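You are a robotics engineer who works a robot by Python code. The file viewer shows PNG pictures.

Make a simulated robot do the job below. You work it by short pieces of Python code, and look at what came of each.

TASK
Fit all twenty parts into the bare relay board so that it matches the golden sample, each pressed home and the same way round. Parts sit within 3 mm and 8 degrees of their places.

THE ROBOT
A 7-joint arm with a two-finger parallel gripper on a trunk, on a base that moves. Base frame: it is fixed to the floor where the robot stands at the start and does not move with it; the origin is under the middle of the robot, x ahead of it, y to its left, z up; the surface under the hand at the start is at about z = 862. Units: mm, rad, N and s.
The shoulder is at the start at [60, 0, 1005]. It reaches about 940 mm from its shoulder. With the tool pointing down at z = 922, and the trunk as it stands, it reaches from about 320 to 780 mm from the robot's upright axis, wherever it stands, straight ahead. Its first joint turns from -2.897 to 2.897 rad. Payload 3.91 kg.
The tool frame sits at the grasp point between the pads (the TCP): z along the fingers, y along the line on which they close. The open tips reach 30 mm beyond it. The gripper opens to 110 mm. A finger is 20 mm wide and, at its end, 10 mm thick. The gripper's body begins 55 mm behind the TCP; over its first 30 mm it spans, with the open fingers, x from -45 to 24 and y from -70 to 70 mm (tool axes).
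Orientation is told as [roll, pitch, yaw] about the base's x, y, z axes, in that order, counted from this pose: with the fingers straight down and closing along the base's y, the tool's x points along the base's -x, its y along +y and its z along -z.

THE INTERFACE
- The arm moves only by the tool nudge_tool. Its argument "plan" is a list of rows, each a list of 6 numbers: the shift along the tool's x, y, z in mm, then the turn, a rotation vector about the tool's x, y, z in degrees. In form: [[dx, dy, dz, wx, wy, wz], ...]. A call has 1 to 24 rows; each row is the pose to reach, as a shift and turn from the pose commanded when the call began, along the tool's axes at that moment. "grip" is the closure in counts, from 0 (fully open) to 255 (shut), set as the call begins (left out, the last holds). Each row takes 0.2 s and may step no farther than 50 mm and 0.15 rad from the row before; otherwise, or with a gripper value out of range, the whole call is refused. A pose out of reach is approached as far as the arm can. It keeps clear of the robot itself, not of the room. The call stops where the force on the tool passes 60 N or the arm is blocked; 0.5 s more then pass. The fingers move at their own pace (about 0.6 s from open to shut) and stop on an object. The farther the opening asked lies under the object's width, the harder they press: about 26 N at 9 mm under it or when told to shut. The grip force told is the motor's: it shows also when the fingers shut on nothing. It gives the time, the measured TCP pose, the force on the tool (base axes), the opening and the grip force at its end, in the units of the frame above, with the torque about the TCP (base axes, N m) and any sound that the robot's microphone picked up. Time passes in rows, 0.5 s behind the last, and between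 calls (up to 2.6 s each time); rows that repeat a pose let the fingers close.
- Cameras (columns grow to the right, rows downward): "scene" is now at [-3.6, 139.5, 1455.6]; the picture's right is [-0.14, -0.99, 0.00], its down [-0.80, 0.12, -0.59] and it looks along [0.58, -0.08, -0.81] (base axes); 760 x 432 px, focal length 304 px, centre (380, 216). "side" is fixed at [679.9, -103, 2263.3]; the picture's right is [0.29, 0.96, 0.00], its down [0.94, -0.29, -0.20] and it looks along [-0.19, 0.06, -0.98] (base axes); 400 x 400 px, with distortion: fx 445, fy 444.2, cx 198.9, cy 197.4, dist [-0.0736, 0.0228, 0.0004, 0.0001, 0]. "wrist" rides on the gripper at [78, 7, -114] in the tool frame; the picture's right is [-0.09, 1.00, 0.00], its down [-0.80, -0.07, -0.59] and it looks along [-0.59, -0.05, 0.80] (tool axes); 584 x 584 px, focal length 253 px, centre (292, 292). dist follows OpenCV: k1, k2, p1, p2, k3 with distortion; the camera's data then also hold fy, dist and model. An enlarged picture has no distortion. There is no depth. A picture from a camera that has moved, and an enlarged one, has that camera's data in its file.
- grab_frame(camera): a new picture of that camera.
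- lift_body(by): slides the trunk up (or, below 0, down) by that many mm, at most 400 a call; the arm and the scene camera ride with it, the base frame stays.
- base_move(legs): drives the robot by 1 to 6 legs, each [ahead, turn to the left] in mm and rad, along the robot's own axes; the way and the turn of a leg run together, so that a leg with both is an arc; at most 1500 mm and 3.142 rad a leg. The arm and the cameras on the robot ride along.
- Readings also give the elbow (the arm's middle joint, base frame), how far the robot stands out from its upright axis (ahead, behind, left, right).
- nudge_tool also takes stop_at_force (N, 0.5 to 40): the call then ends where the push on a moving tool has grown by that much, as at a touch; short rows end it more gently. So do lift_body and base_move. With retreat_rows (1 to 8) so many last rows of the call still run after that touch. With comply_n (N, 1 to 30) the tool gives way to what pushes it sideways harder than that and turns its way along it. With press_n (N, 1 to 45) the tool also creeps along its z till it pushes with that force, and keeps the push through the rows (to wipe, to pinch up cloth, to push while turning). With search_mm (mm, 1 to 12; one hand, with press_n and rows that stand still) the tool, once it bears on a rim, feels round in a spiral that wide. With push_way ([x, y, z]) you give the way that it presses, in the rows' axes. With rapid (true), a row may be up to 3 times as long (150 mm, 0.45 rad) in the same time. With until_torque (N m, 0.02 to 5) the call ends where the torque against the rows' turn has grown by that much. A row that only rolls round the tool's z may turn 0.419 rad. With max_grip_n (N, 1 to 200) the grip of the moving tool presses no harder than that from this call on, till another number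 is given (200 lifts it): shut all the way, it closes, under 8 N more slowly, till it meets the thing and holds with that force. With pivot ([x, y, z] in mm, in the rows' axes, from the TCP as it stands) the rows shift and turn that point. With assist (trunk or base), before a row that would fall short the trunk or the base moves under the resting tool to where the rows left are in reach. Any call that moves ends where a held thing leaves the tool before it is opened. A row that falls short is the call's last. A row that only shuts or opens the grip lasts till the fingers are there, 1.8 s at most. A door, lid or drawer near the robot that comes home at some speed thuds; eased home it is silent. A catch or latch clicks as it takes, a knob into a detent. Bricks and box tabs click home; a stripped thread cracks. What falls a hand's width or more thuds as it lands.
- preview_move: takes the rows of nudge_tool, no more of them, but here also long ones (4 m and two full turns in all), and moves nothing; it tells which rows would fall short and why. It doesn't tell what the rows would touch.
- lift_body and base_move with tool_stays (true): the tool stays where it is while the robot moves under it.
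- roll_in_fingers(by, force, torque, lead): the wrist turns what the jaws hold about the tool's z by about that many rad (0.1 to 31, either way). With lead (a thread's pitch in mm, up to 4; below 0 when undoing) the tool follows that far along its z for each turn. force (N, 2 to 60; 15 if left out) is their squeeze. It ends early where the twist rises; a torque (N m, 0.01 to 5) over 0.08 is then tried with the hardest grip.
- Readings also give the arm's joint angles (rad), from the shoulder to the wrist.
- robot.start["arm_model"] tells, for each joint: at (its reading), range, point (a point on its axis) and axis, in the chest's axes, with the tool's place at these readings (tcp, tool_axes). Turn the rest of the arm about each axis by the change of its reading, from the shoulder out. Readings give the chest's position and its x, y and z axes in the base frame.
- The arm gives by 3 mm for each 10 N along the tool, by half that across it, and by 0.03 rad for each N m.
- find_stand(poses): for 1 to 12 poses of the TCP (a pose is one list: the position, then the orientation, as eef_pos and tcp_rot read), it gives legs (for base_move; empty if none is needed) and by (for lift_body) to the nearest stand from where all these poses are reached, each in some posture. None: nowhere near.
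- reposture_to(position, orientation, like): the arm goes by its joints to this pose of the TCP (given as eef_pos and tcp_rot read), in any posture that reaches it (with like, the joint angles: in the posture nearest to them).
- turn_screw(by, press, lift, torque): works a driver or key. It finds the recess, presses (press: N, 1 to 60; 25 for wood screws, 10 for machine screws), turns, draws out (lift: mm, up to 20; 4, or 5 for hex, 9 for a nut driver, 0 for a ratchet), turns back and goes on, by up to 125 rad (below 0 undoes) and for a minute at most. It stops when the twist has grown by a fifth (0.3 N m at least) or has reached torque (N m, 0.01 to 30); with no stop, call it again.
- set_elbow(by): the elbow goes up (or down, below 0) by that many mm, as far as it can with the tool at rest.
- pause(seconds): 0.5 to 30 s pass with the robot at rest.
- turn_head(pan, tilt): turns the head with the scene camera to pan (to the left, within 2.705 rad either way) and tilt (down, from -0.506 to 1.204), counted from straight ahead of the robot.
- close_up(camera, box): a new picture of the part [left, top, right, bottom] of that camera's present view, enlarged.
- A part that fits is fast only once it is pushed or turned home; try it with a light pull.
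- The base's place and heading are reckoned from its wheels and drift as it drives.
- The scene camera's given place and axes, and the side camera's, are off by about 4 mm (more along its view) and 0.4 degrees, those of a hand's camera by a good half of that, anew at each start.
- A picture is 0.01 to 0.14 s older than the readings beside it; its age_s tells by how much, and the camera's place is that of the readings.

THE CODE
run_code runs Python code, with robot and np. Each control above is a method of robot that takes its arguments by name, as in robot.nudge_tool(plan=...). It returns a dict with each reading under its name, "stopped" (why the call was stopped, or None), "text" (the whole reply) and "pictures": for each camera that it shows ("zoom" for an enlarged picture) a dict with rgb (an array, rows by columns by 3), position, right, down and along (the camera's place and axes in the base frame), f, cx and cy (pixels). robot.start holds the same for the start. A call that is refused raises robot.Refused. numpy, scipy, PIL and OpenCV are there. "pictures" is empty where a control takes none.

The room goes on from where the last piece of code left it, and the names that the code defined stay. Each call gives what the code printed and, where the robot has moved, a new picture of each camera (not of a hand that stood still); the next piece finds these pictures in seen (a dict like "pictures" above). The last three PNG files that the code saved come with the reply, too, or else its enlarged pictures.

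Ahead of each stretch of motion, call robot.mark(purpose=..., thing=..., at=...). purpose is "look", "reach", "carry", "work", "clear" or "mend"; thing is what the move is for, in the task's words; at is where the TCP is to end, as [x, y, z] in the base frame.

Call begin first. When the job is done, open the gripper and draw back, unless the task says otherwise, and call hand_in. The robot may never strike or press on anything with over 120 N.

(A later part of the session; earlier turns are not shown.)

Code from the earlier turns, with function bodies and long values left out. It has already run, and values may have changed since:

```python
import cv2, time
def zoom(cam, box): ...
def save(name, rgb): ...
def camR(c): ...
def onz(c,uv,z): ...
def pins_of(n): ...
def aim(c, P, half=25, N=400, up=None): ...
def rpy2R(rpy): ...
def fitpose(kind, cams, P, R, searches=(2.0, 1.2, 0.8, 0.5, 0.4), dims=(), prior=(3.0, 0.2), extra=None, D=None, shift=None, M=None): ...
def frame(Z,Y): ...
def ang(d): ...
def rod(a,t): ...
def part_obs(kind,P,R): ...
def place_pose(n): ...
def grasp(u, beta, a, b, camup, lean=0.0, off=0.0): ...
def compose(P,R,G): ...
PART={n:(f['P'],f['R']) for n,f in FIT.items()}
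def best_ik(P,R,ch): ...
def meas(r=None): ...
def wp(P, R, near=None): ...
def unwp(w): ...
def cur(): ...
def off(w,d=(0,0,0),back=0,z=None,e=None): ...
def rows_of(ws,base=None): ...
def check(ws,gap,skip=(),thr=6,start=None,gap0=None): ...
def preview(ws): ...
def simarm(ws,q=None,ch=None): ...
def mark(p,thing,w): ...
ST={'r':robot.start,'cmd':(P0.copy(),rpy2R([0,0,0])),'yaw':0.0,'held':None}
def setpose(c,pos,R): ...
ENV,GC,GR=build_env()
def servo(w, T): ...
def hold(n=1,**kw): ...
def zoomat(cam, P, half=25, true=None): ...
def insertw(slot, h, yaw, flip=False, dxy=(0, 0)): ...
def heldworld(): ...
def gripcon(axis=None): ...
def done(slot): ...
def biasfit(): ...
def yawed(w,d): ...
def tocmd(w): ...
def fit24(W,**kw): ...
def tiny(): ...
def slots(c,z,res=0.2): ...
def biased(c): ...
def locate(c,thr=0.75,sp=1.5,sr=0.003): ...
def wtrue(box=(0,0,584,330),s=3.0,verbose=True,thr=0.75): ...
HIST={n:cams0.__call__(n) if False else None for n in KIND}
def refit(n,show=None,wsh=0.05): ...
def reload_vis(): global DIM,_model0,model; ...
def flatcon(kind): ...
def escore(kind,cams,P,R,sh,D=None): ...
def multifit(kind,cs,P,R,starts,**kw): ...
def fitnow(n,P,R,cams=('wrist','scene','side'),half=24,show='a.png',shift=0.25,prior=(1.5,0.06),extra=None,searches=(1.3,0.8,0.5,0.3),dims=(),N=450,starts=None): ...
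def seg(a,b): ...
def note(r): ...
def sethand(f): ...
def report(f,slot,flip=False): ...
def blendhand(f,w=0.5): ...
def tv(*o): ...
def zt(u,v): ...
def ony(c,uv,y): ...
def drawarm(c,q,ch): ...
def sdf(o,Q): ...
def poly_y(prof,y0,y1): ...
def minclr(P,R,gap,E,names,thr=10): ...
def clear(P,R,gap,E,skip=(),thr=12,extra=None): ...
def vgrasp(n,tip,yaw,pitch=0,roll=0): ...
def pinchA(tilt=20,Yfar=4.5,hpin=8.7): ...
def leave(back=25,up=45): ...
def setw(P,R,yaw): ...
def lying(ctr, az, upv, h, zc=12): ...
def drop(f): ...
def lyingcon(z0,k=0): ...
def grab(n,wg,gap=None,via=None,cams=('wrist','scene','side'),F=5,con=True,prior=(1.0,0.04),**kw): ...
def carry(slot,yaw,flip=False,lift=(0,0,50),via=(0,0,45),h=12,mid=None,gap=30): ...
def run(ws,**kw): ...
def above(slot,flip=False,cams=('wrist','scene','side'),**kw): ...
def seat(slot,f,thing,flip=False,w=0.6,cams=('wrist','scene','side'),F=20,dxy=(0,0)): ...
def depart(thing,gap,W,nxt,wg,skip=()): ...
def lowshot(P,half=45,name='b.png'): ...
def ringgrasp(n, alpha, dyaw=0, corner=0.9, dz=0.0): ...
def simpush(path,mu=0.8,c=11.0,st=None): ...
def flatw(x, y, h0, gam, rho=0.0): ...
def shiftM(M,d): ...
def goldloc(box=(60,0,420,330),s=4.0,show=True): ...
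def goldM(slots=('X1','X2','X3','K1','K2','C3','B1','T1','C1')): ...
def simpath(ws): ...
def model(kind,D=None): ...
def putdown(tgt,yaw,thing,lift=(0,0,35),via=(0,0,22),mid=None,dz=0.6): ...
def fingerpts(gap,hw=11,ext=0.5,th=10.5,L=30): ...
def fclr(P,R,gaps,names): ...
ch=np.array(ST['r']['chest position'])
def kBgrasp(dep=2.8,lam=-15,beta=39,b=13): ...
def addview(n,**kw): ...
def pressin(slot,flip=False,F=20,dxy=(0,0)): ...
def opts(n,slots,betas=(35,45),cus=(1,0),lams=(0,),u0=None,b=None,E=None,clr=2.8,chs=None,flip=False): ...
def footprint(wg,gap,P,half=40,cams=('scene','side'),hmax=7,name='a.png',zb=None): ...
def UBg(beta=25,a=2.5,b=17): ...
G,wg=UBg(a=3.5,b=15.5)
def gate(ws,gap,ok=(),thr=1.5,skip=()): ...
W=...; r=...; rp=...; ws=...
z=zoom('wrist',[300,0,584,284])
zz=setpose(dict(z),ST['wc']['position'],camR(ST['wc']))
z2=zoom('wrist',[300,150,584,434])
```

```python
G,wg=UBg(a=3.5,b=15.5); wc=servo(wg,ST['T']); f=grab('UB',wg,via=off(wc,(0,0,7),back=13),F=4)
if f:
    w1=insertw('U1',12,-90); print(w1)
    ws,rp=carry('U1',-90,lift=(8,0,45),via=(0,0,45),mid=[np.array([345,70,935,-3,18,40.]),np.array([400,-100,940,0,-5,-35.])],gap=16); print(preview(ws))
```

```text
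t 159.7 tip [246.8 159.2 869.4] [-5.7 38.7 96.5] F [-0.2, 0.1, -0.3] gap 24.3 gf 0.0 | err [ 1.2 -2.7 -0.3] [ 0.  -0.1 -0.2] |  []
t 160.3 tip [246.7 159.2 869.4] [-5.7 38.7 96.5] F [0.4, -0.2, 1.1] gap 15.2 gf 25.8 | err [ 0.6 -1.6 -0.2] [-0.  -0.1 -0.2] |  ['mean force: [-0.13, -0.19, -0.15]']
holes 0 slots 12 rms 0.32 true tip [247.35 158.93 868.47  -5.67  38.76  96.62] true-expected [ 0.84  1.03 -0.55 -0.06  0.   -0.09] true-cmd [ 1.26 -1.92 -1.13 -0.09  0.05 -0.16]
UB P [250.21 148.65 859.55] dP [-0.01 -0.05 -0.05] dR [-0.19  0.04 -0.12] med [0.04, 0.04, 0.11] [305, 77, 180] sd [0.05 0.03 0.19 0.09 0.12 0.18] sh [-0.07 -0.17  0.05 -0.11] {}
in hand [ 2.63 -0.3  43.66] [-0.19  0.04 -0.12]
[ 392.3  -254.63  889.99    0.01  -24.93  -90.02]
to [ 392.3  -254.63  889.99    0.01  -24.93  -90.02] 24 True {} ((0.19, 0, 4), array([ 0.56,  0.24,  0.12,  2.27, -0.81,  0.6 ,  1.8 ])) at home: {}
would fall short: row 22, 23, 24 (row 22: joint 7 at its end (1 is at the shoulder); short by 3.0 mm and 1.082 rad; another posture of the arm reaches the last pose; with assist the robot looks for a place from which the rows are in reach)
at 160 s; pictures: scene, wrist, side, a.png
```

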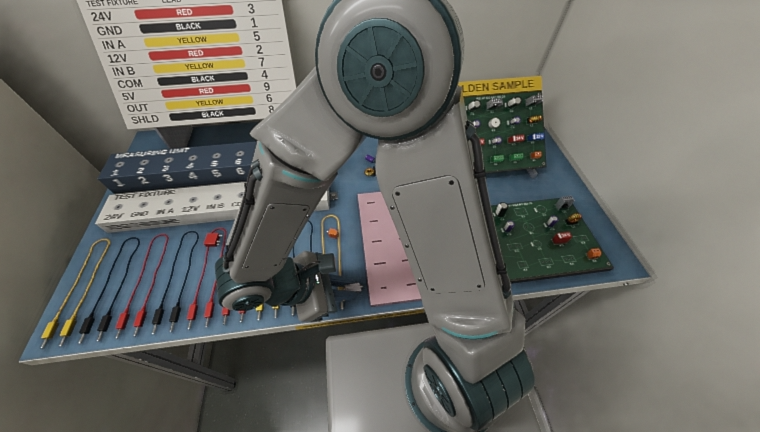

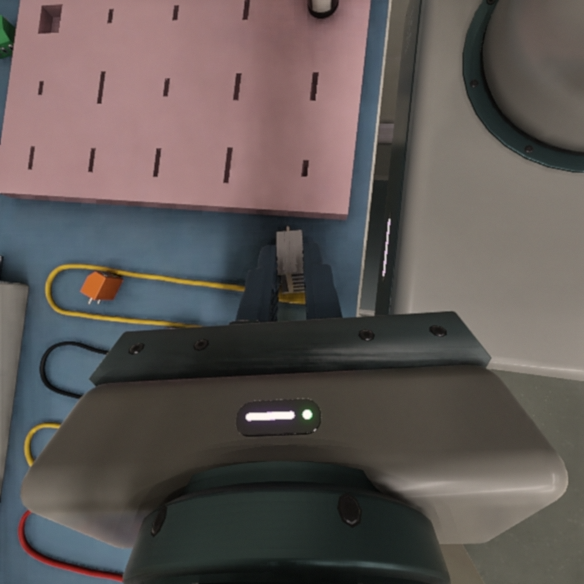

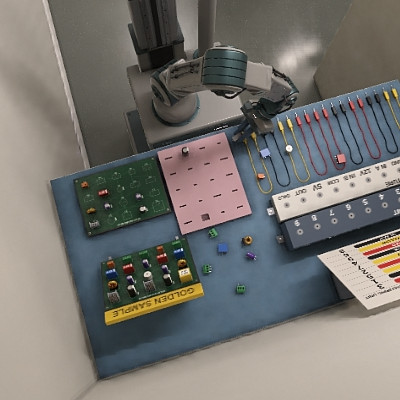

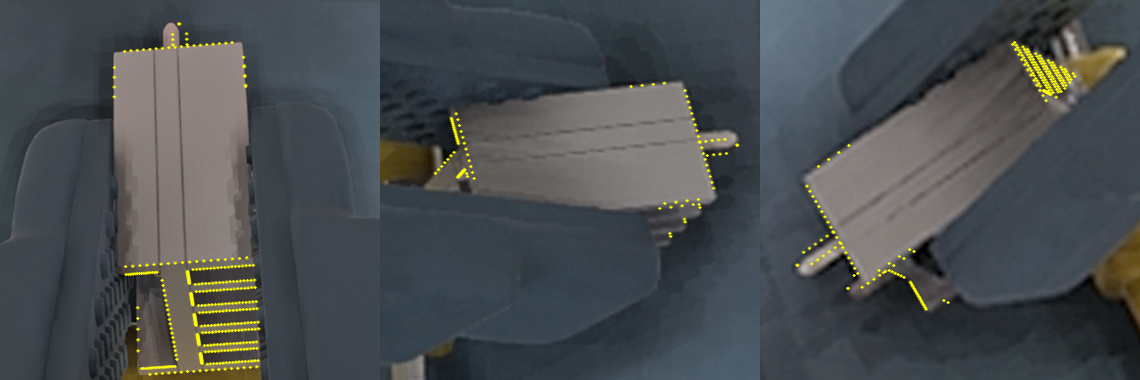

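```python
def lw(x,y,z,yaw,gam=0,az=0):
    R=rod(ang(az+90),np.radians(gam))@rpy2R(np.radians([0,0,yaw])); return wp(np.array([x,y,z])-30*R[:,2],R,near=yaw)
print(lw(0,0,0,0,20,0),lw(0,0,0,-90,25,90))
w1=insertw('U1',12,-90,dxy=(1,0))
W=[off(cur(),(8,0,45)),lw(345,70,935,40,28,60),lw(410,-110,945,-35,25,55),tocmd(off(w1,(0,0,45))),tocmd(w1)]
ws,rp=fit24(W); print(gate(ws,16)); print(simpath(ws)[::2].round(2))
```

```text
[ 0.  0.  0.  0. 20.  0.] [  0.   0.   0.  -0. -25. -90.]
24 {} (0.19, 0, 4) would fall short: row 22, 23, 24 (row 22: joint 7 at its end (1 is at the shoulder); short by 4.0 mm and 1.065 rad; another posture of the arm reaches the last pose; with assist the robot looks for a place from which the rows are in reach)
False
[[-0.33  0.41  0.89  2.38 -0.69  1.26  0.03  0.  ]
 [-0.16  0.28  0.87  2.33 -0.57  1.27 -0.07  0.  ]
 [-0.02  0.24  0.77  2.28 -0.49  1.25 -0.05  0.  ]
 [ 0.09  0.22  0.67  2.23 -0.42  1.23  0.02  0.  ]
 [ 0.19  0.19  0.58  2.21 -0.37  1.18  0.12  0.  ]
 [ 0.27  0.16  0.49  2.2  -0.37  1.12  0.28  0.  ]
 [ 0.31  0.17  0.4   2.17 -0.41  1.1   0.5   0.  ]
 [ 0.34  0.2   0.32  2.12 -0.44  1.09  0.74  0.  ]
 [ 0.4   0.2   0.24  2.11 -0.44  1.02  0.93  0.  ]
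 [ 0.46  0.16  0.16  2.16 -0.44  0.87  1.11  0.  ]
 [ 0.48  0.14  0.07  2.2  -0.55  0.73  1.42  0.  ]
 [ 0.45  0.22  0.01  2.25 -0.74  0.6   1.73  0.  ]]
at 160 s; pictures: scene, wrist, side
```

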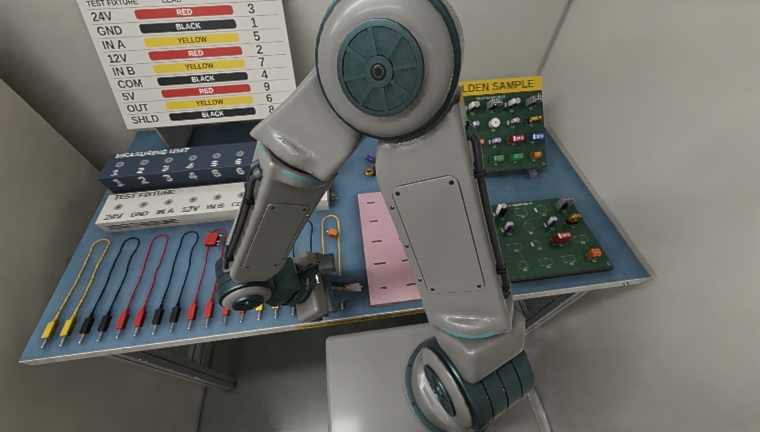

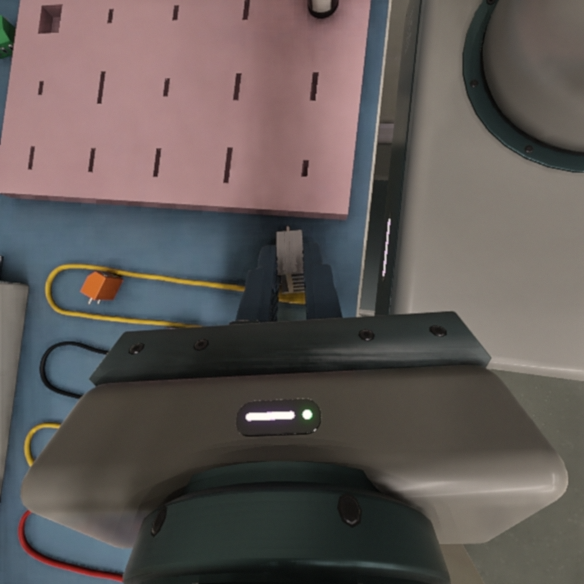

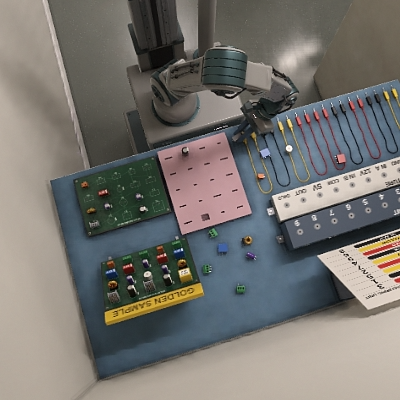

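```python
_rows0=rows_of
def rows_of(ws,base=None):
    R_=[list(map(float,x)) for x in (_rows0(ws) if base is None else _rows0(ws,base))]; prev=np.zeros(3)
    for x in R_:
        v=np.array(x[3:]); n=np.linalg.norm(v)
        if n>90:
            v2=v*(1-360/n)
            if np.linalg.norm(v2-prev)<np.linalg.norm(v-prev): v=v2
        x[3:]=[float(t) for t in v]; prev=v
    return R_
print(np.round(rows_of(ws)[-5:],1))
if gate(ws,16):
    mark('carry','heat sink',insertw('U1',0,-90)); r=run(ws,rapid=rp); f=above('U1')
```

```text
[[355.1 -92.5 198.5 -31.8  12.3 166.4]
 [370.9 -84.2 213.2 -27.6  13.2 175.9]
 [378.5 -77.3 231.5 -22.9  14.5 183.2]
 [365.  -74.2 253.7 -21.9  14.8 184.6]
 [358.1 -73.3 262.1 -21.9  14.8 184.6]]
24 {} (0.19, 0, 4) every row is in reach
t 165.6 tip [ 391.1 -257.4  889.1] [ -0.2 -24.8 -89.9] F [1.4, 0.1, 0.5] gap 15.2 gf 26.1 | err [ 0.6 -0.4 -2.5] [0.1 0.2 0. ] |  []
holes 25 slots 0 rms 1.33 true tip [ 392.91 -255.57  888.18   -0.2   -24.83  -89.94] true-expected [ 0.97 -0.45 -1.53 -0.09  0.04  0.11] true-cmd [ 2.08  1.64 -2.42 -0.21  0.1   0.08]
UB P [ 392.55 -258.94  874.74] dP [-0.02 -0.02  0.06] dR [-0.19 -0.01 -0.01] med [0.06, None, 0.07] [307, 0, 235] sd [0.05 0.15 0.09 0.09 0.13 0.18] sh [ 0.   -0.    0.2  -0.06] {}
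U1 offset [ 0.55 -0.94 10.24] tilt/yaw [-0.09  0.18 -0.02] pin tips [ 0.52 -0.95  3.24]
at 166 s; pictures: scene, wrist, side, a.png
```

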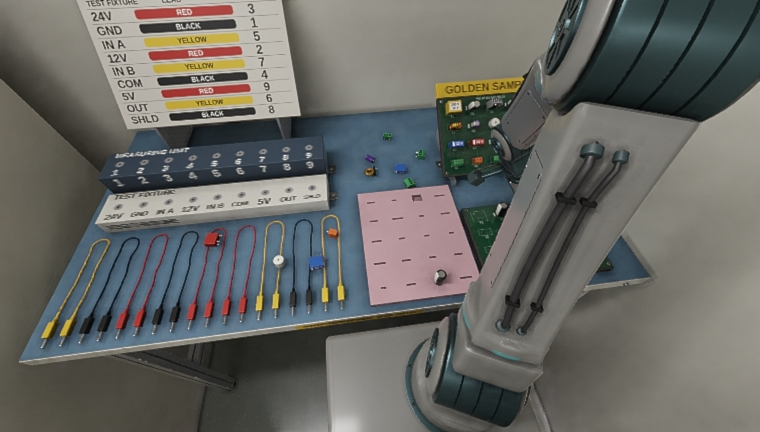

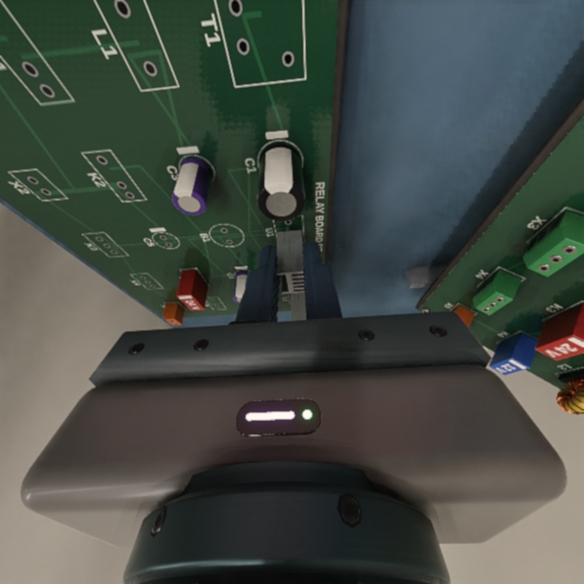

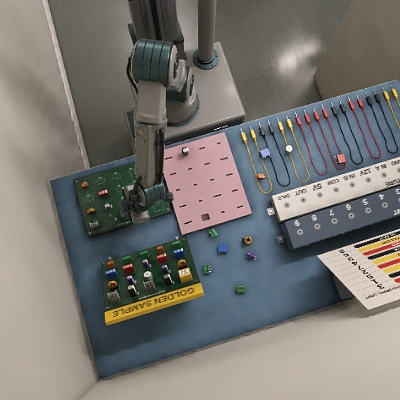

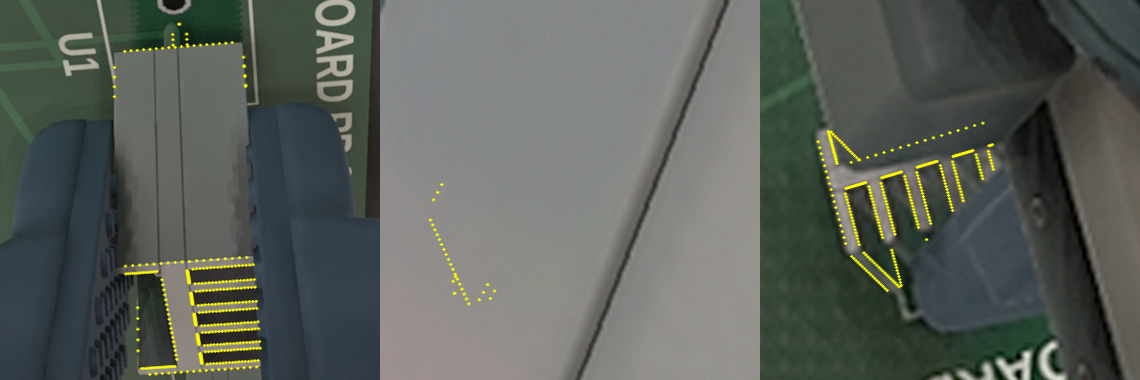

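```python
f=seat('U1',f,'heat sink',w=0.5,cams=('wrist','side'),dxy=(1.0,0))
```

```text
t 169.1 tip [ 391.7 -257.6  878.4] [  0.2 -24.8 -90.1] F [-1.9, 2.9, -0.7] gap 15.2 gf 25.9 | err [ 0.5 -0.4  8. ] [ 0.1  0.  -0. ] | stopped in row 15: the force on the tool changed by as much as was asked; the commanded pose now lies on the row's line, as far along as the tool got ['heard: snap']
holes 25 slots 0 rms 0.64 true tip [ 393.33 -255.36  876.8     0.13  -24.75  -90.04] true-expected [-0.27 -0.41 -0.63 -0.12  0.02  0.02] true-cmd [ 2.1   1.53 -1.49 -0.09  0.18  0.05]
UB P [ 393.07 -258.25  864.1 ] dP [0.02 0.44 0.77] dR [ 0.28 -0.01  0.  ] med [0.06, 0.08] [286, 233] sd [0.05 0.24 0.13 0.1  0.15 0.18] sh [-0.09 -0.1 ] {}
U1 offset [ 1.07 -0.25 -0.4 ] tilt/yaw [ 0.37 -0.13  0.03] pin tips [ 1.08 -0.21 -7.4 ]
at 169 s; pictures: scene, wrist, side, a.png
```

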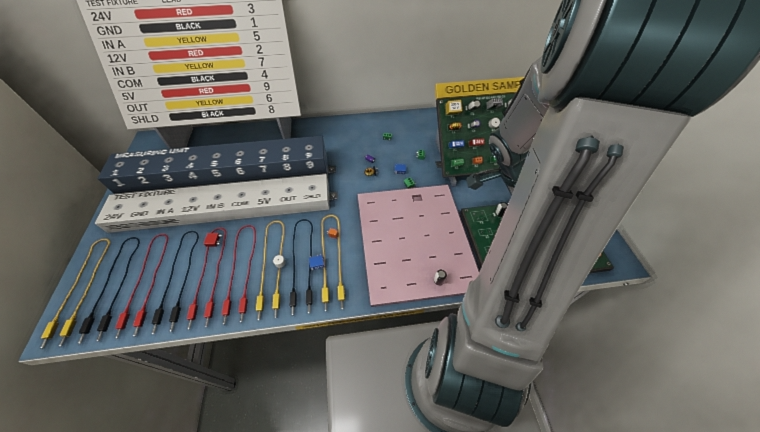

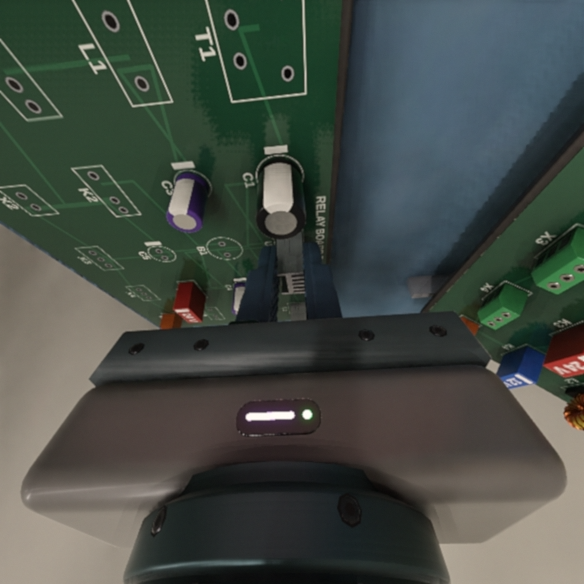

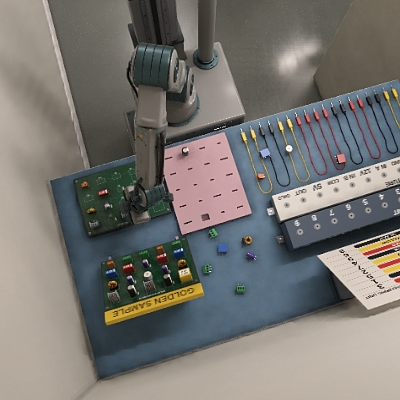

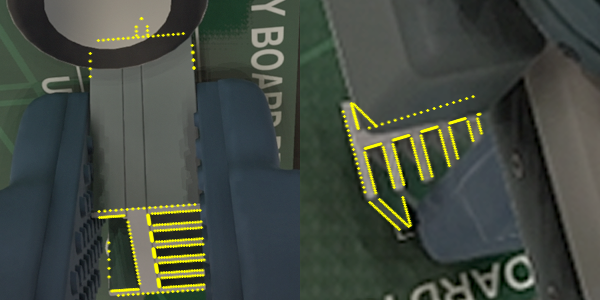

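```python
done('U1'); 
def bzg(az=90,beta=35,a=-5.5,b=9.8):
    u=PART['bz'][1].T@ang(az); u[2]=0; u/=np.linalg.norm(u); G=grasp(u,beta,a,b,1); return G,wp(*compose(*PART['bz'],G),near=az-180)
G,wg=bzg(); print(wg,clear(*unwp(wg),30,ENV,skip=('bz',),thr=15))
c=cur(); a=off(c,(0,0,16),back=14)
W=[a,off(a,(3,20,30)),np.array([400,20,940,0,-29,-90.]),tocmd(off(wg,(8,-25,55))),tocmd(off(wg,(0,0,5),back=20))]
ws,rp=fit24(W)
if gate(ws,22,ok=('U1','bz')):
    mark('clear','heat sink',a); r=hold(1,gap=23)
    mark('reach','buzzer',wg); r=run(ws[:4],rapid=rp); r=run(ws[4:],rapid=rp,gap=30); wtrue(); im,f=refit('bz'); save('a.png',im)
    z=zoomat('wrist',PART['bz'][0],22,ST['wc']); save('b.png',np.clip(255*(z['rgb']/255.)**0.6,0,255))
```

```text
[333.92 304.45 864.2    0.29 -35.47 -90.17] {'fing/table': 8.4}
17 {'fing/U1': (2.2, 0)} (0.09, 15, 7) every row is in reach
t 169.7 tip [ 391.6 -257.2  878. ] [  0.1 -24.7 -90.1] F [-0.2, 0.1, 1.1] gap 22.8 gf 0.0 | err [ 0.5 -0.5 -0.2] [ 0.2  0.1 -0.1] |  ['mean force: [-0.77, 1.13, -0.06]']
t 170.9 tip [ 396.9 -165.2  937.7] [  0.3 -26.  -90. ] F [0.2, -0.9, -0.4] gap 22.8 gf 0.1 | err [ 1.  -0.5 -0. ] [-0.  -0.1  0.2] |  []
t 174.0 tip [330.  312.  889.4] [ -0.1 -35.2 -89.8] F [-0.1, 0.7, -0.2] gap 29.7 gf 0.0 | err [-1.  -1.7  1.9] [0.3 0.3 0.1] |  []
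holes 0 slots 0 rms 0.00 true tip [331.31 312.34 887.69  -0.04 -35.16 -89.73] true-expected [0. 0. 0. 0. 0. 0.] true-cmd [ 0.59 -0.56 -0.63 -0.33  0.31  0.44]
bz P [333.58 309.69 854.99] dP [-0.38 -0.18  0.64] dR [ 0.56 -0.02 -2.44] med [0.05, 0.09, 0.07] sh [-0.02  0.01 -0.03 -0.52 -0.11 -0.01]
at 174 s; pictures: scene, wrist, side, a.png, b.png
```

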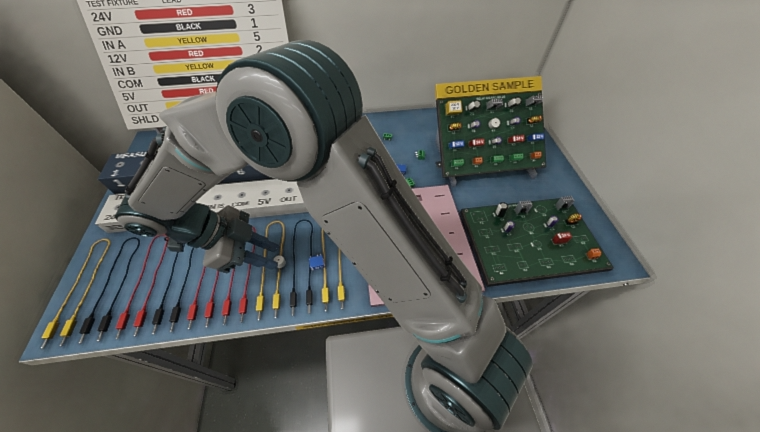

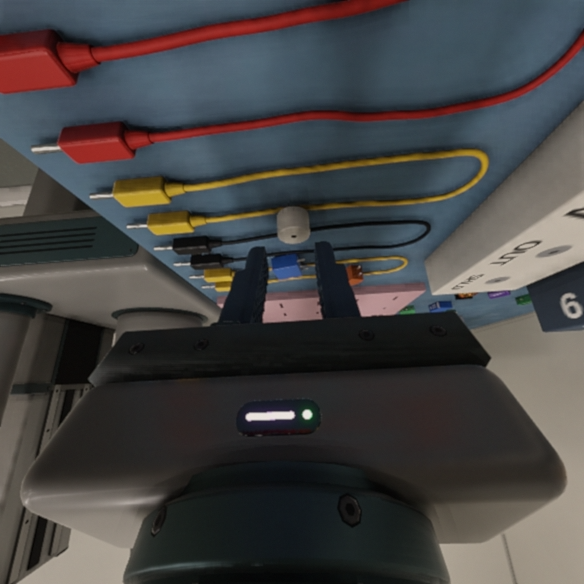

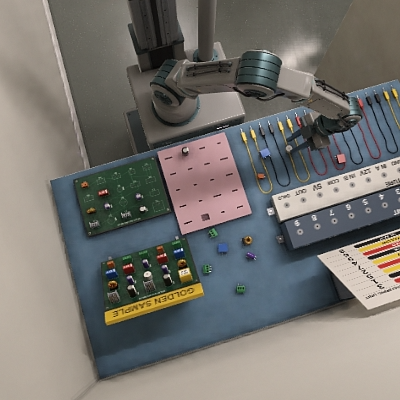

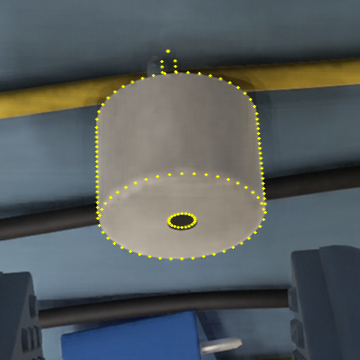

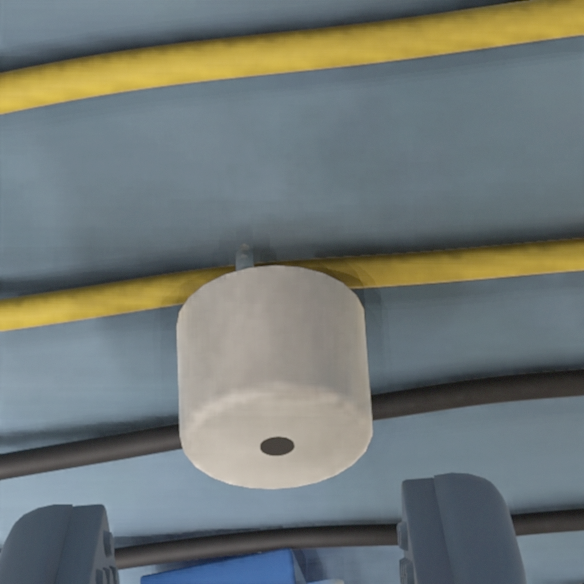

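```python
print(pins_of('B1'))
z=zoomat('wrist',PART['bz'][0],22,ST['wc']); P,R=PART['bz']; tipw=onz(z,(245,245),P[2]-6.6); print(tipw,tipw-P)
zp=zoom('wrist',[0,180,240,420]); PLAT3=setpose(dict(zp),ST['wc']['position'],camR(ST['wc'])); save('a.png',cv2.resize(np.clip(255*(zp['rgb']/255.)**0.55,0,255).astype(np.uint8),None,fx=1.6,fy=1.6)); print(ST['wc']['position'])
cs=[zoomat('scene',PART['bz'][0],25),z]
best=[]
for azY in(100,110,120,130,140):
    R0_=frame(R[:,2],ang(azY)); c=aim(z,P+[0,0,5],30,560); c['name']='wrist'; c['occ']=[]
    f=fitpose('B',[c]+HIST['bz'],P,R0_,searches=(0.9,0.6,0.4),shift=[0.05]+[0.25]*len(HIST['bz'])); print(azY,np.degrees(np.arctan2(f['R'][1,1],f['R'][0,1])).round(1),f['P'],f['med'],escore('B',[c],f['P'],f['R'],f['sh'][:1]))
```

```text
[(0, 6), (0, -6)]
[331.3  315.41 848.39] [-2.28  5.71 -6.6 ]
[338.64 461.21 962.17]
100 94.4 [333.56 309.7  854.99] [0.05, 0.09, 0.07] [589.6944608569146]
110 114.9 [333.56 309.7  854.99] [0.05, 0.1, 0.07] [594.5191950678825]
120 114.1 [333.56 309.7  854.99] [0.05, 0.09, 0.06] [595.1231545209885]
130 134.8 [333.54 309.7  855.  ] [0.05, 0.08, 0.07] [580.8823148488999]
140 135.4 [333.55 309.7  854.99] [0.05, 0.08, 0.07] [581.9283880949021]
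at 174 s; pictures: a.png
```

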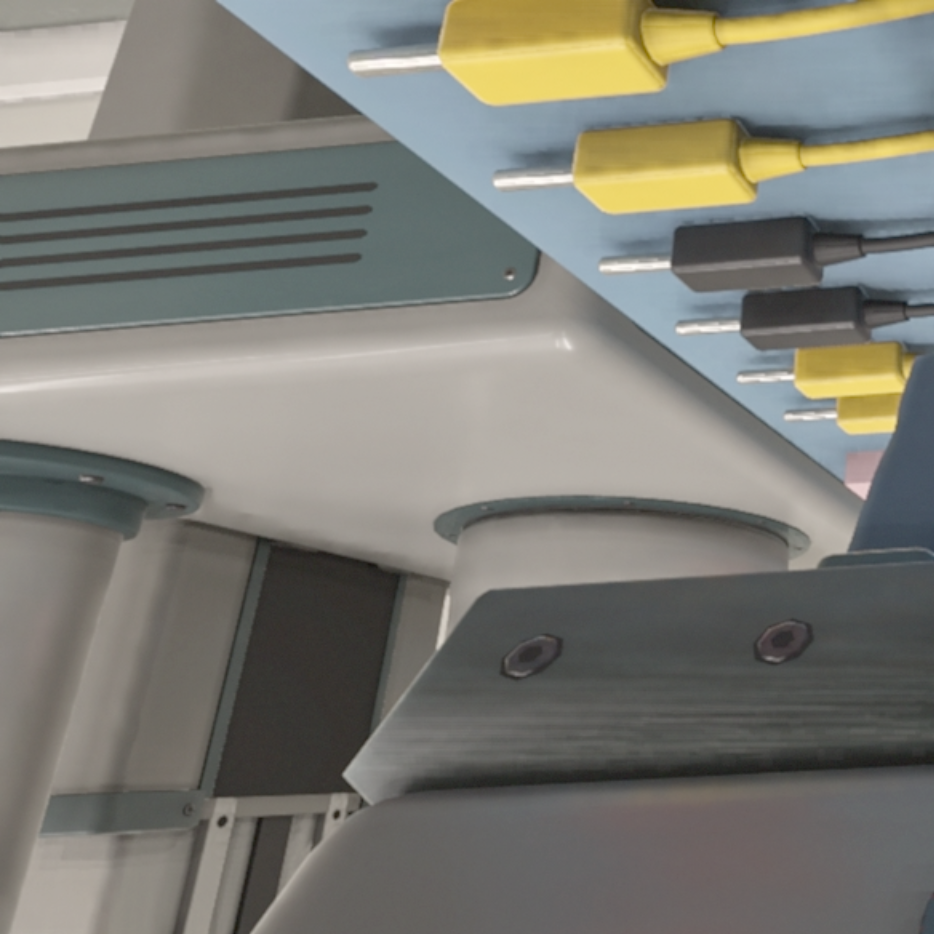

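```python
for uv in[(0,149),(355,115),(0,385),(565,345),(510,274)]:
    print(uv,[ony(PLAT3,np.array(uv)/1.6,y).round(1) for y in(215,225)])
PART['bz']=(f['P'],frame(np.array([0,0,1.]),ang(113))); ENV['bz']=part_obs('B',*PART['bz'])
for az in(90,100,113):
    G,wg=bzg(az)
    for flip in(0,1):
        P_,R_=place_pose('B1'); R_=R_@np.diag([-1,-1,1]) if flip else R_; Pi,Ri=compose(P_,R_,G); print(az,flip,wp(Pi,Ri).round(),clear(Pi,Ri,28,ENV,thr=10),round(best_ik(Pi,Ri,ch)[0],2))
```

```text
(0, 149) [array([-37.1, 215. , 756.3]), array([-21.9, 225. , 764.7])]
(355, 115) [array([ 82.5, 215. , 755.1]), array([ 92.9, 225. , 763.5])]
(0, 385) [array([ -8.4, 215. , 840.3]), array([  5.7, 225. , 845.2])]
(565, 345) [array([163.6, 215. , 840.8]), array([170.7, 225. , 845.7])]
(510, 274) [array([143.4, 215. , 816.5]), array([151.3, 225. , 822.4])]
90 0 [ 345. -263.  874.    0.  -35. -113.] {'fing/board': 3.2, 'fing/U1': 1.8} 0.27
90 1 [ 349. -253.  874.    0.  -35.   67.] {'fing/board': 3.2, 'fing/U1': 9.1} 0.53
100 0 [ 346. -263.  874.    0.  -35. -103.] {'fing/board': 3.2, 'fing/U1': 5.0} 0.2
100 1 [ 348. -253.  874.    0.  -35.   77.] {'fing/board': 3.2} 0.59
113 0 [ 347. -264.  874.    0.  -35.  -90.] {'fing/board': 3.2, 'fing/U1': 9.0} 0.12
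113 1 [ 347. -252.  874.    0.  -35.   90.] {'fing/board': 3.2, 'fing/U1': 9.0} 0.66
at 174 s; pictures: none, as the robot has not moved
```

```python
G,wg=bzg(100,b=10.3); wc=servo(wg,ST['T']); f=grab('bz',wg,via=off(wc,(0,0,4),back=11),F=4,cams=('wrist','scene'),starts=[(0,0,0),(0,6,0),(0,-6,0)])
z=zoomat('wrist',PART['bz'][0],20,ST['wc']); save('b.png',np.clip(255*(z['rgb']/255.)**0.6,0,255))
```

```text
t 176.0 tip [334.4 304.3 866.9] [  0.2 -35.3 -80.6] F [-0.1, 0.0, -0.1] gap 29.7 gf 0.0 | err [ 0.5 -0.5  1. ] [ 0.   0.  -0.2] |  []
t 176.6 tip [334.4 304.5 866.6] [  0.2 -35.3 -80.7] F [-0.5, -0.6, -0.3] gap 20.5 gf 25.9 | err [ 0.4 -0.1  0.3] [ 0.   0.  -0.3] |  ['mean force: [-0.18, -0.09, -0.06]']
holes 0 slots 0 rms 0.00 true tip [335.72 304.54 864.14   0.36 -35.2  -80.46] true-expected [0. 0. 0. 0. 0. 0.] true-cmd [ 1.6  -0.09 -2.18  0.1   0.15 -0.06]
bz P [334.43 310.27 855.73] dP [0.89 0.57 0.74] dR [0.34 0.59 3.33] med [0.09, 0.08] [67, 40] sd [0.07 0.2  0.12 0.36 0.35 1.23] sh [-0.04 -0.18] {}
in hand [ 9.64 -0.34 33.49] [0.34 0.59 3.33]
at 177 s; pictures: scene, wrist, side, a.png, b.png
```

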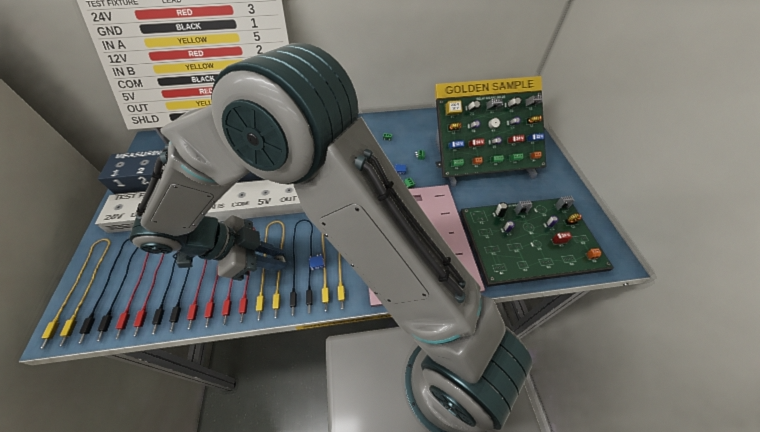

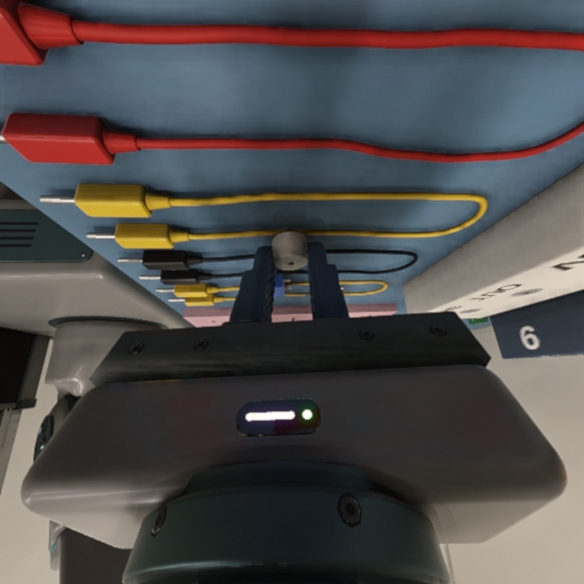

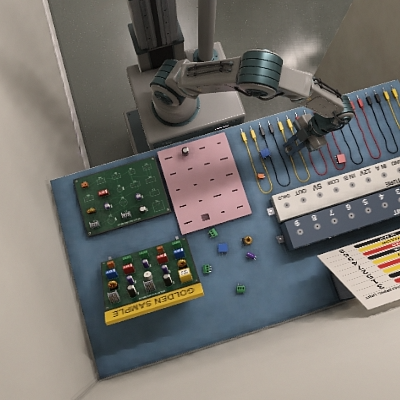

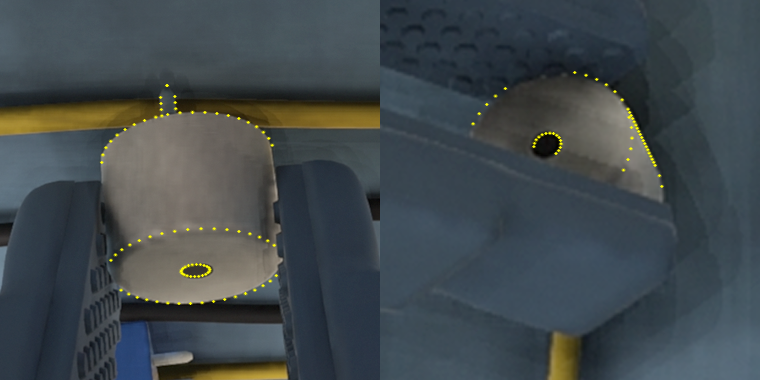

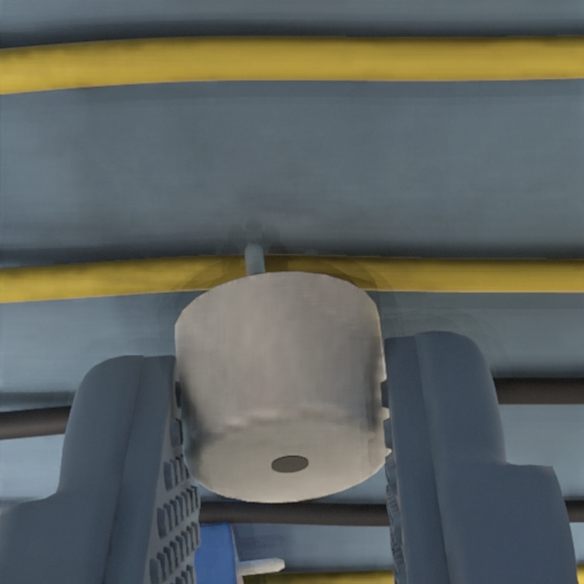

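```python
w1=insertw('B1',12,-105); print(w1,[clear(*unwp(insertw('B1',0,-105)),g,ENV,thr=9) for g in(21,26)])
W=[off(cur(),(0,0,45)),lw(415,60,935,-92,33,80),lw(400,-170,940,-102,35,72),tocmd(off(w1,(0,0,42))),tocmd(w1)]
ws,rp=fit24(W)
if gate(ws,21,ok=('table',)):
    mark('carry','buzzer',insertw('B1',0,-105)); r=run(ws,rapid=rp); f=above('B1',starts=[(0,0,0),(0,5,0),(0,-5,0)])
```

```text
[ 345.55 -263.62  884.96    1.03  -35.61 -107.18] [{'fing/board': 1.4, 'fing/U1': 7.3}, {'fing/board': 1.4, 'fing/U1': 4.8}]
18 {} (0.17, 0, 7) every row is in reach
t 180.7 tip [ 343.3 -268.2  885.3] [   0.7  -35.3 -106.6] F [0.7, -0.2, 0.7] gap 20.5 gf 25.9 | err [ 1.1 -2.4 -1.6] [0.4 0.2 0.4] |  []
  (resync position)
holes 20 slots 0 rms 0.65 true tip [ 345.89 -266.66  883.38    0.69  -35.3  -106.7 ] true-expected [ 0.22 -0.29 -0.21 -0.22  0.05  0.09] true-cmd [ 2.63  1.68 -2.04 -0.34  0.31  0.47]
bz P [ 347.12 -261.53  874.73] dP [-0.16 -0.55 -0.22] dR [-0.07 -0.23  0.56] med [0.08, None, 0.04] [67, 0, 29] sd [0.09 0.22 0.13 0.46 0.34 1.12] sh [-0.    0.   -0.15  0.16] {}
B1 offset [ 0.12 -3.53 10.23] tilt/yaw [ 0.3  -0.05  0.84] pin tips [ 0.13 -3.49  3.23]
at 181 s; pictures: scene, wrist, side, a.png
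```

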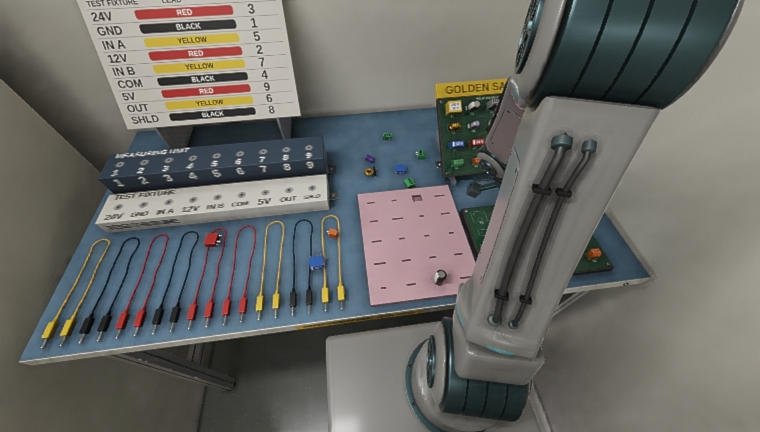

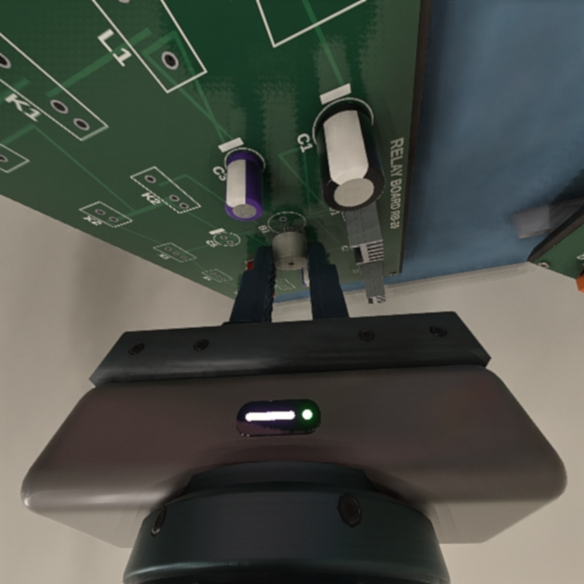

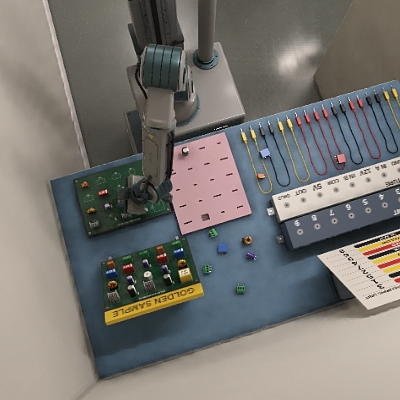

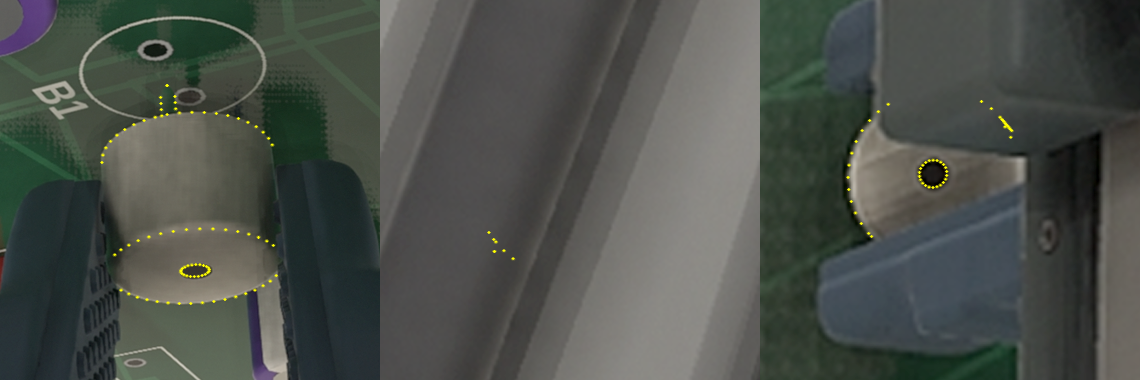

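```python
f=seat('B1',f,'buzzer',w=0.7,cams=('wrist','side'))
```

```text
t 183.4 tip [ 342.1 -263.   878.6] [   1.4  -36.3 -107.9] F [2.3, -2.0, -0.6] gap 20.4 gf 25.8 | err [-0.7  3.2 13.3] [-0.5 -0.1  0.2] | stopped in row 11: the force on the tool changed by as much as was asked; the commanded pose now lies on the row's line, as far along as the tool got []
holes 23 slots 0 rms 0.72 true tip [ 345.88 -261.64  877.53    1.41  -36.32 -107.76] true-expected [-0.19  0.47  0.95  0.08 -0.06 -0.15] true-cmd [ 2.88  3.38 -1.23  0.25 -0.41  0.17]
bz P [ 347.19 -257.22  869.54] dP [-0.07 -0.7   0.69] dR [-1.21 -0.07  0.1 ] med [0.06, 0.06] [62, 45] sd [0.1  0.23 0.13 0.41 0.35 1.46] sh [-0.11  0.05] {}
B1 offset [0.19 0.78 5.04] tilt/yaw [-2.03 -0.31  0.14] pin tips [ 0.22  0.53 -1.95]
at 183 s; pictures: scene, wrist, side, a.png
```

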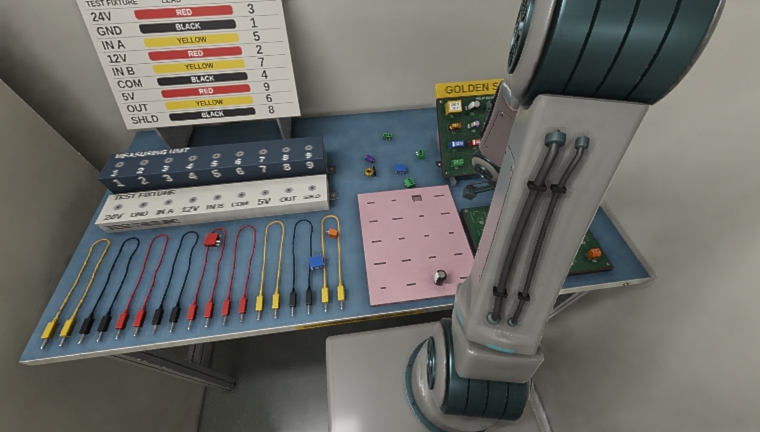

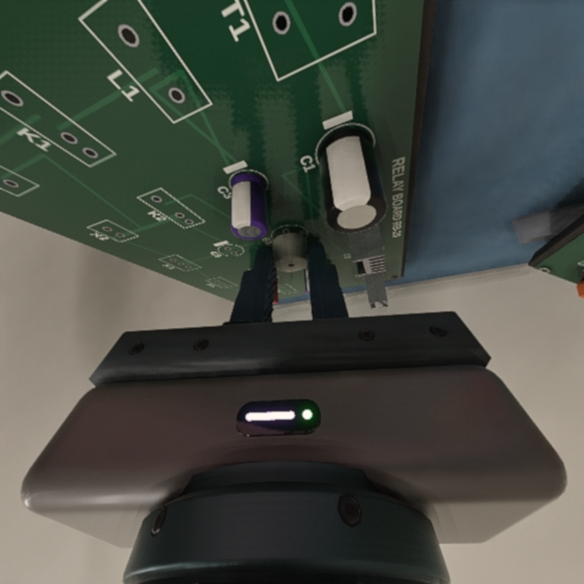

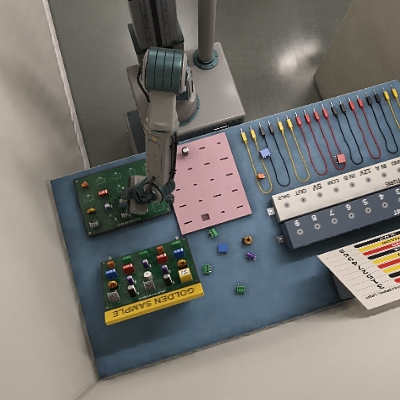

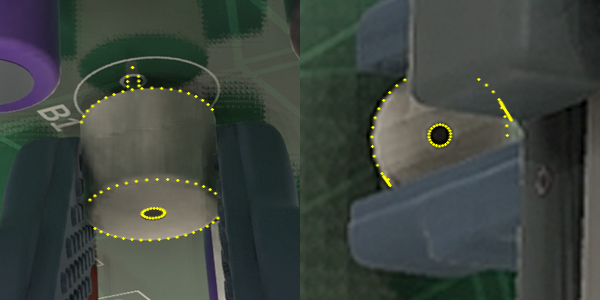

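```python
Pb=f['P']; z=zoomat('wrist',Pb+[0,3,0],14,ST['wc']); im=np.clip(255*(z['rgb']/255.)**0.5,0,255).astype(np.uint8)
z2=zoomat('wrist',Pb+[0,10,15],55,ST['wc']); z3=zoomat('side',Pb+[0,20,15],70)
save('a.png',np.hstack([im,np.clip(255*(z2['rgb']/255.)**0.5,0,255).astype(np.uint8)])); save('b.png',cv2.resize(z3['rgb'],None,fx=2,fy=2))
print(clear(*ST['T'],20.5,ENV,thr=25)); print(r['text'] if 0 else ST['r']['wrist_torque'])
```

```text
{'fing/table': 21.3, 'fing/board': 5.8, 'fing/C1': 23.2, 'fing/C3': 18.7, 'fing/U1': 7.7}
[-0.06, -0.05, 0.14]
at 183 s; pictures: a.png, b.png
```

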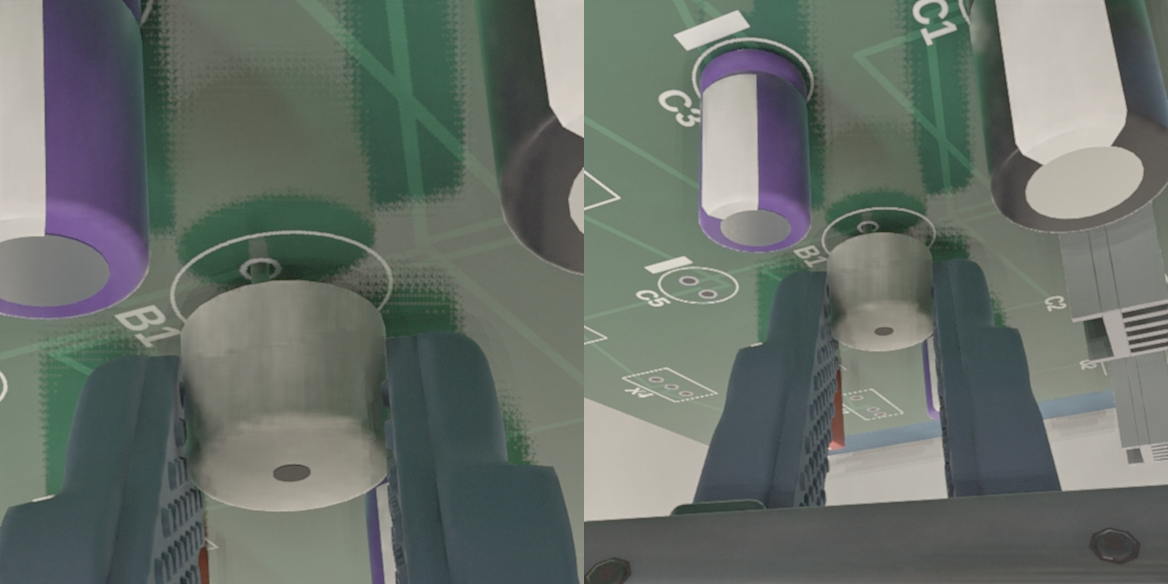

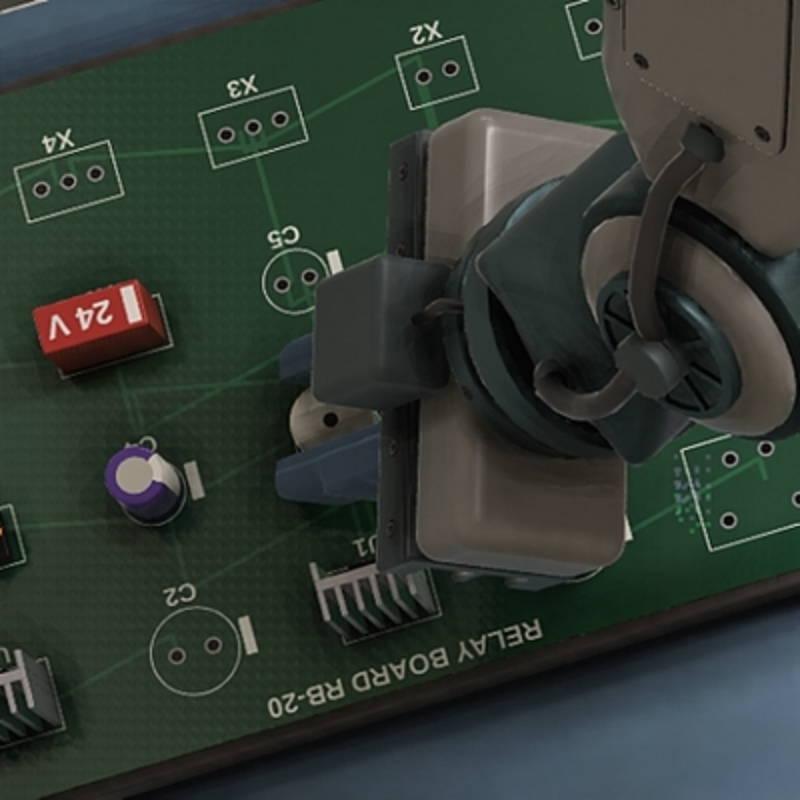

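```python
def repress(slot,f,flip=False,F=20,w=0.7,dxy=(0,0),cams=('wrist','scene','side')):
    blendhand(f,w); h0=(heldworld()[0]-place_pose(slot)[0])[2]; hs=[h0+0.3,h0]
    while hs[-1]>-9: hs.append(hs[-1]-1.5)
    ws=[]
    for h in hs:
        w_=servo(insertw(slot,h,ST['yaw'],flip,dxy),ST['T']); z=unwp(w_)[1][:,2]; Fz=np.clip((4.5-h)*1.6,0,16); w_[:2]+=-0.15*Fz*z[2]*z[:2]; ws.append(w_)
    print(ws[0]-cur()); r=run(ws,stop_at_force=F)
    wtrue(); f=fitnow(ST['held'][0],*heldworld(),cams=cams,half=24,N=300,extra=gripcon(),prior=(1.5,0.06),starts=[(0,0,0)]); report(f,slot,flip); return f
f=repress('B1',f,cams=('wrist','side'),F=22)
```

```text
[-0.17 -1.22  0.17 -0.95  1.51  0.44]
t 186.7 tip [ 342.4 -263.   872. ] [   0.6  -34.7 -107.1] F [2.1, 2.5, -0.9] gap 20.4 gf 25.9 | err [-0.4  4.5  8.3] [-0.4 -0.2  0.6] | stopped in row 12: the force on the tool changed by as much as was asked; the commanded pose now lies on the row's line, as far along as the tool got ['heard: snap']
holes 21 slots 0 rms 0.64 true tip [ 345.83 -262.61  870.01    0.63  -34.62 -107.07] true-expected [-0.41  0.55 -0.32 -0.08 -0.09  0.03] true-cmd [ 3.2   4.26 -2.43  0.41 -0.22  0.42]
bz P [ 347.03 -258.1   863.53] dP [-0.1  -0.39  1.57] dR [-1.15  0.1  -0.2 ] med [0.11, 0.04] [50, 36] sd [0.12 0.25 0.15 0.47 0.4  3.43] sh [-0.16 -0.13] {}
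B1 offset [ 0.03 -0.1  -0.97] tilt/yaw [-1.   -0.09  0.14] pin tips [ 0.04 -0.22 -7.97]
at 187 s; pictures: scene, wrist, side, a.png
```

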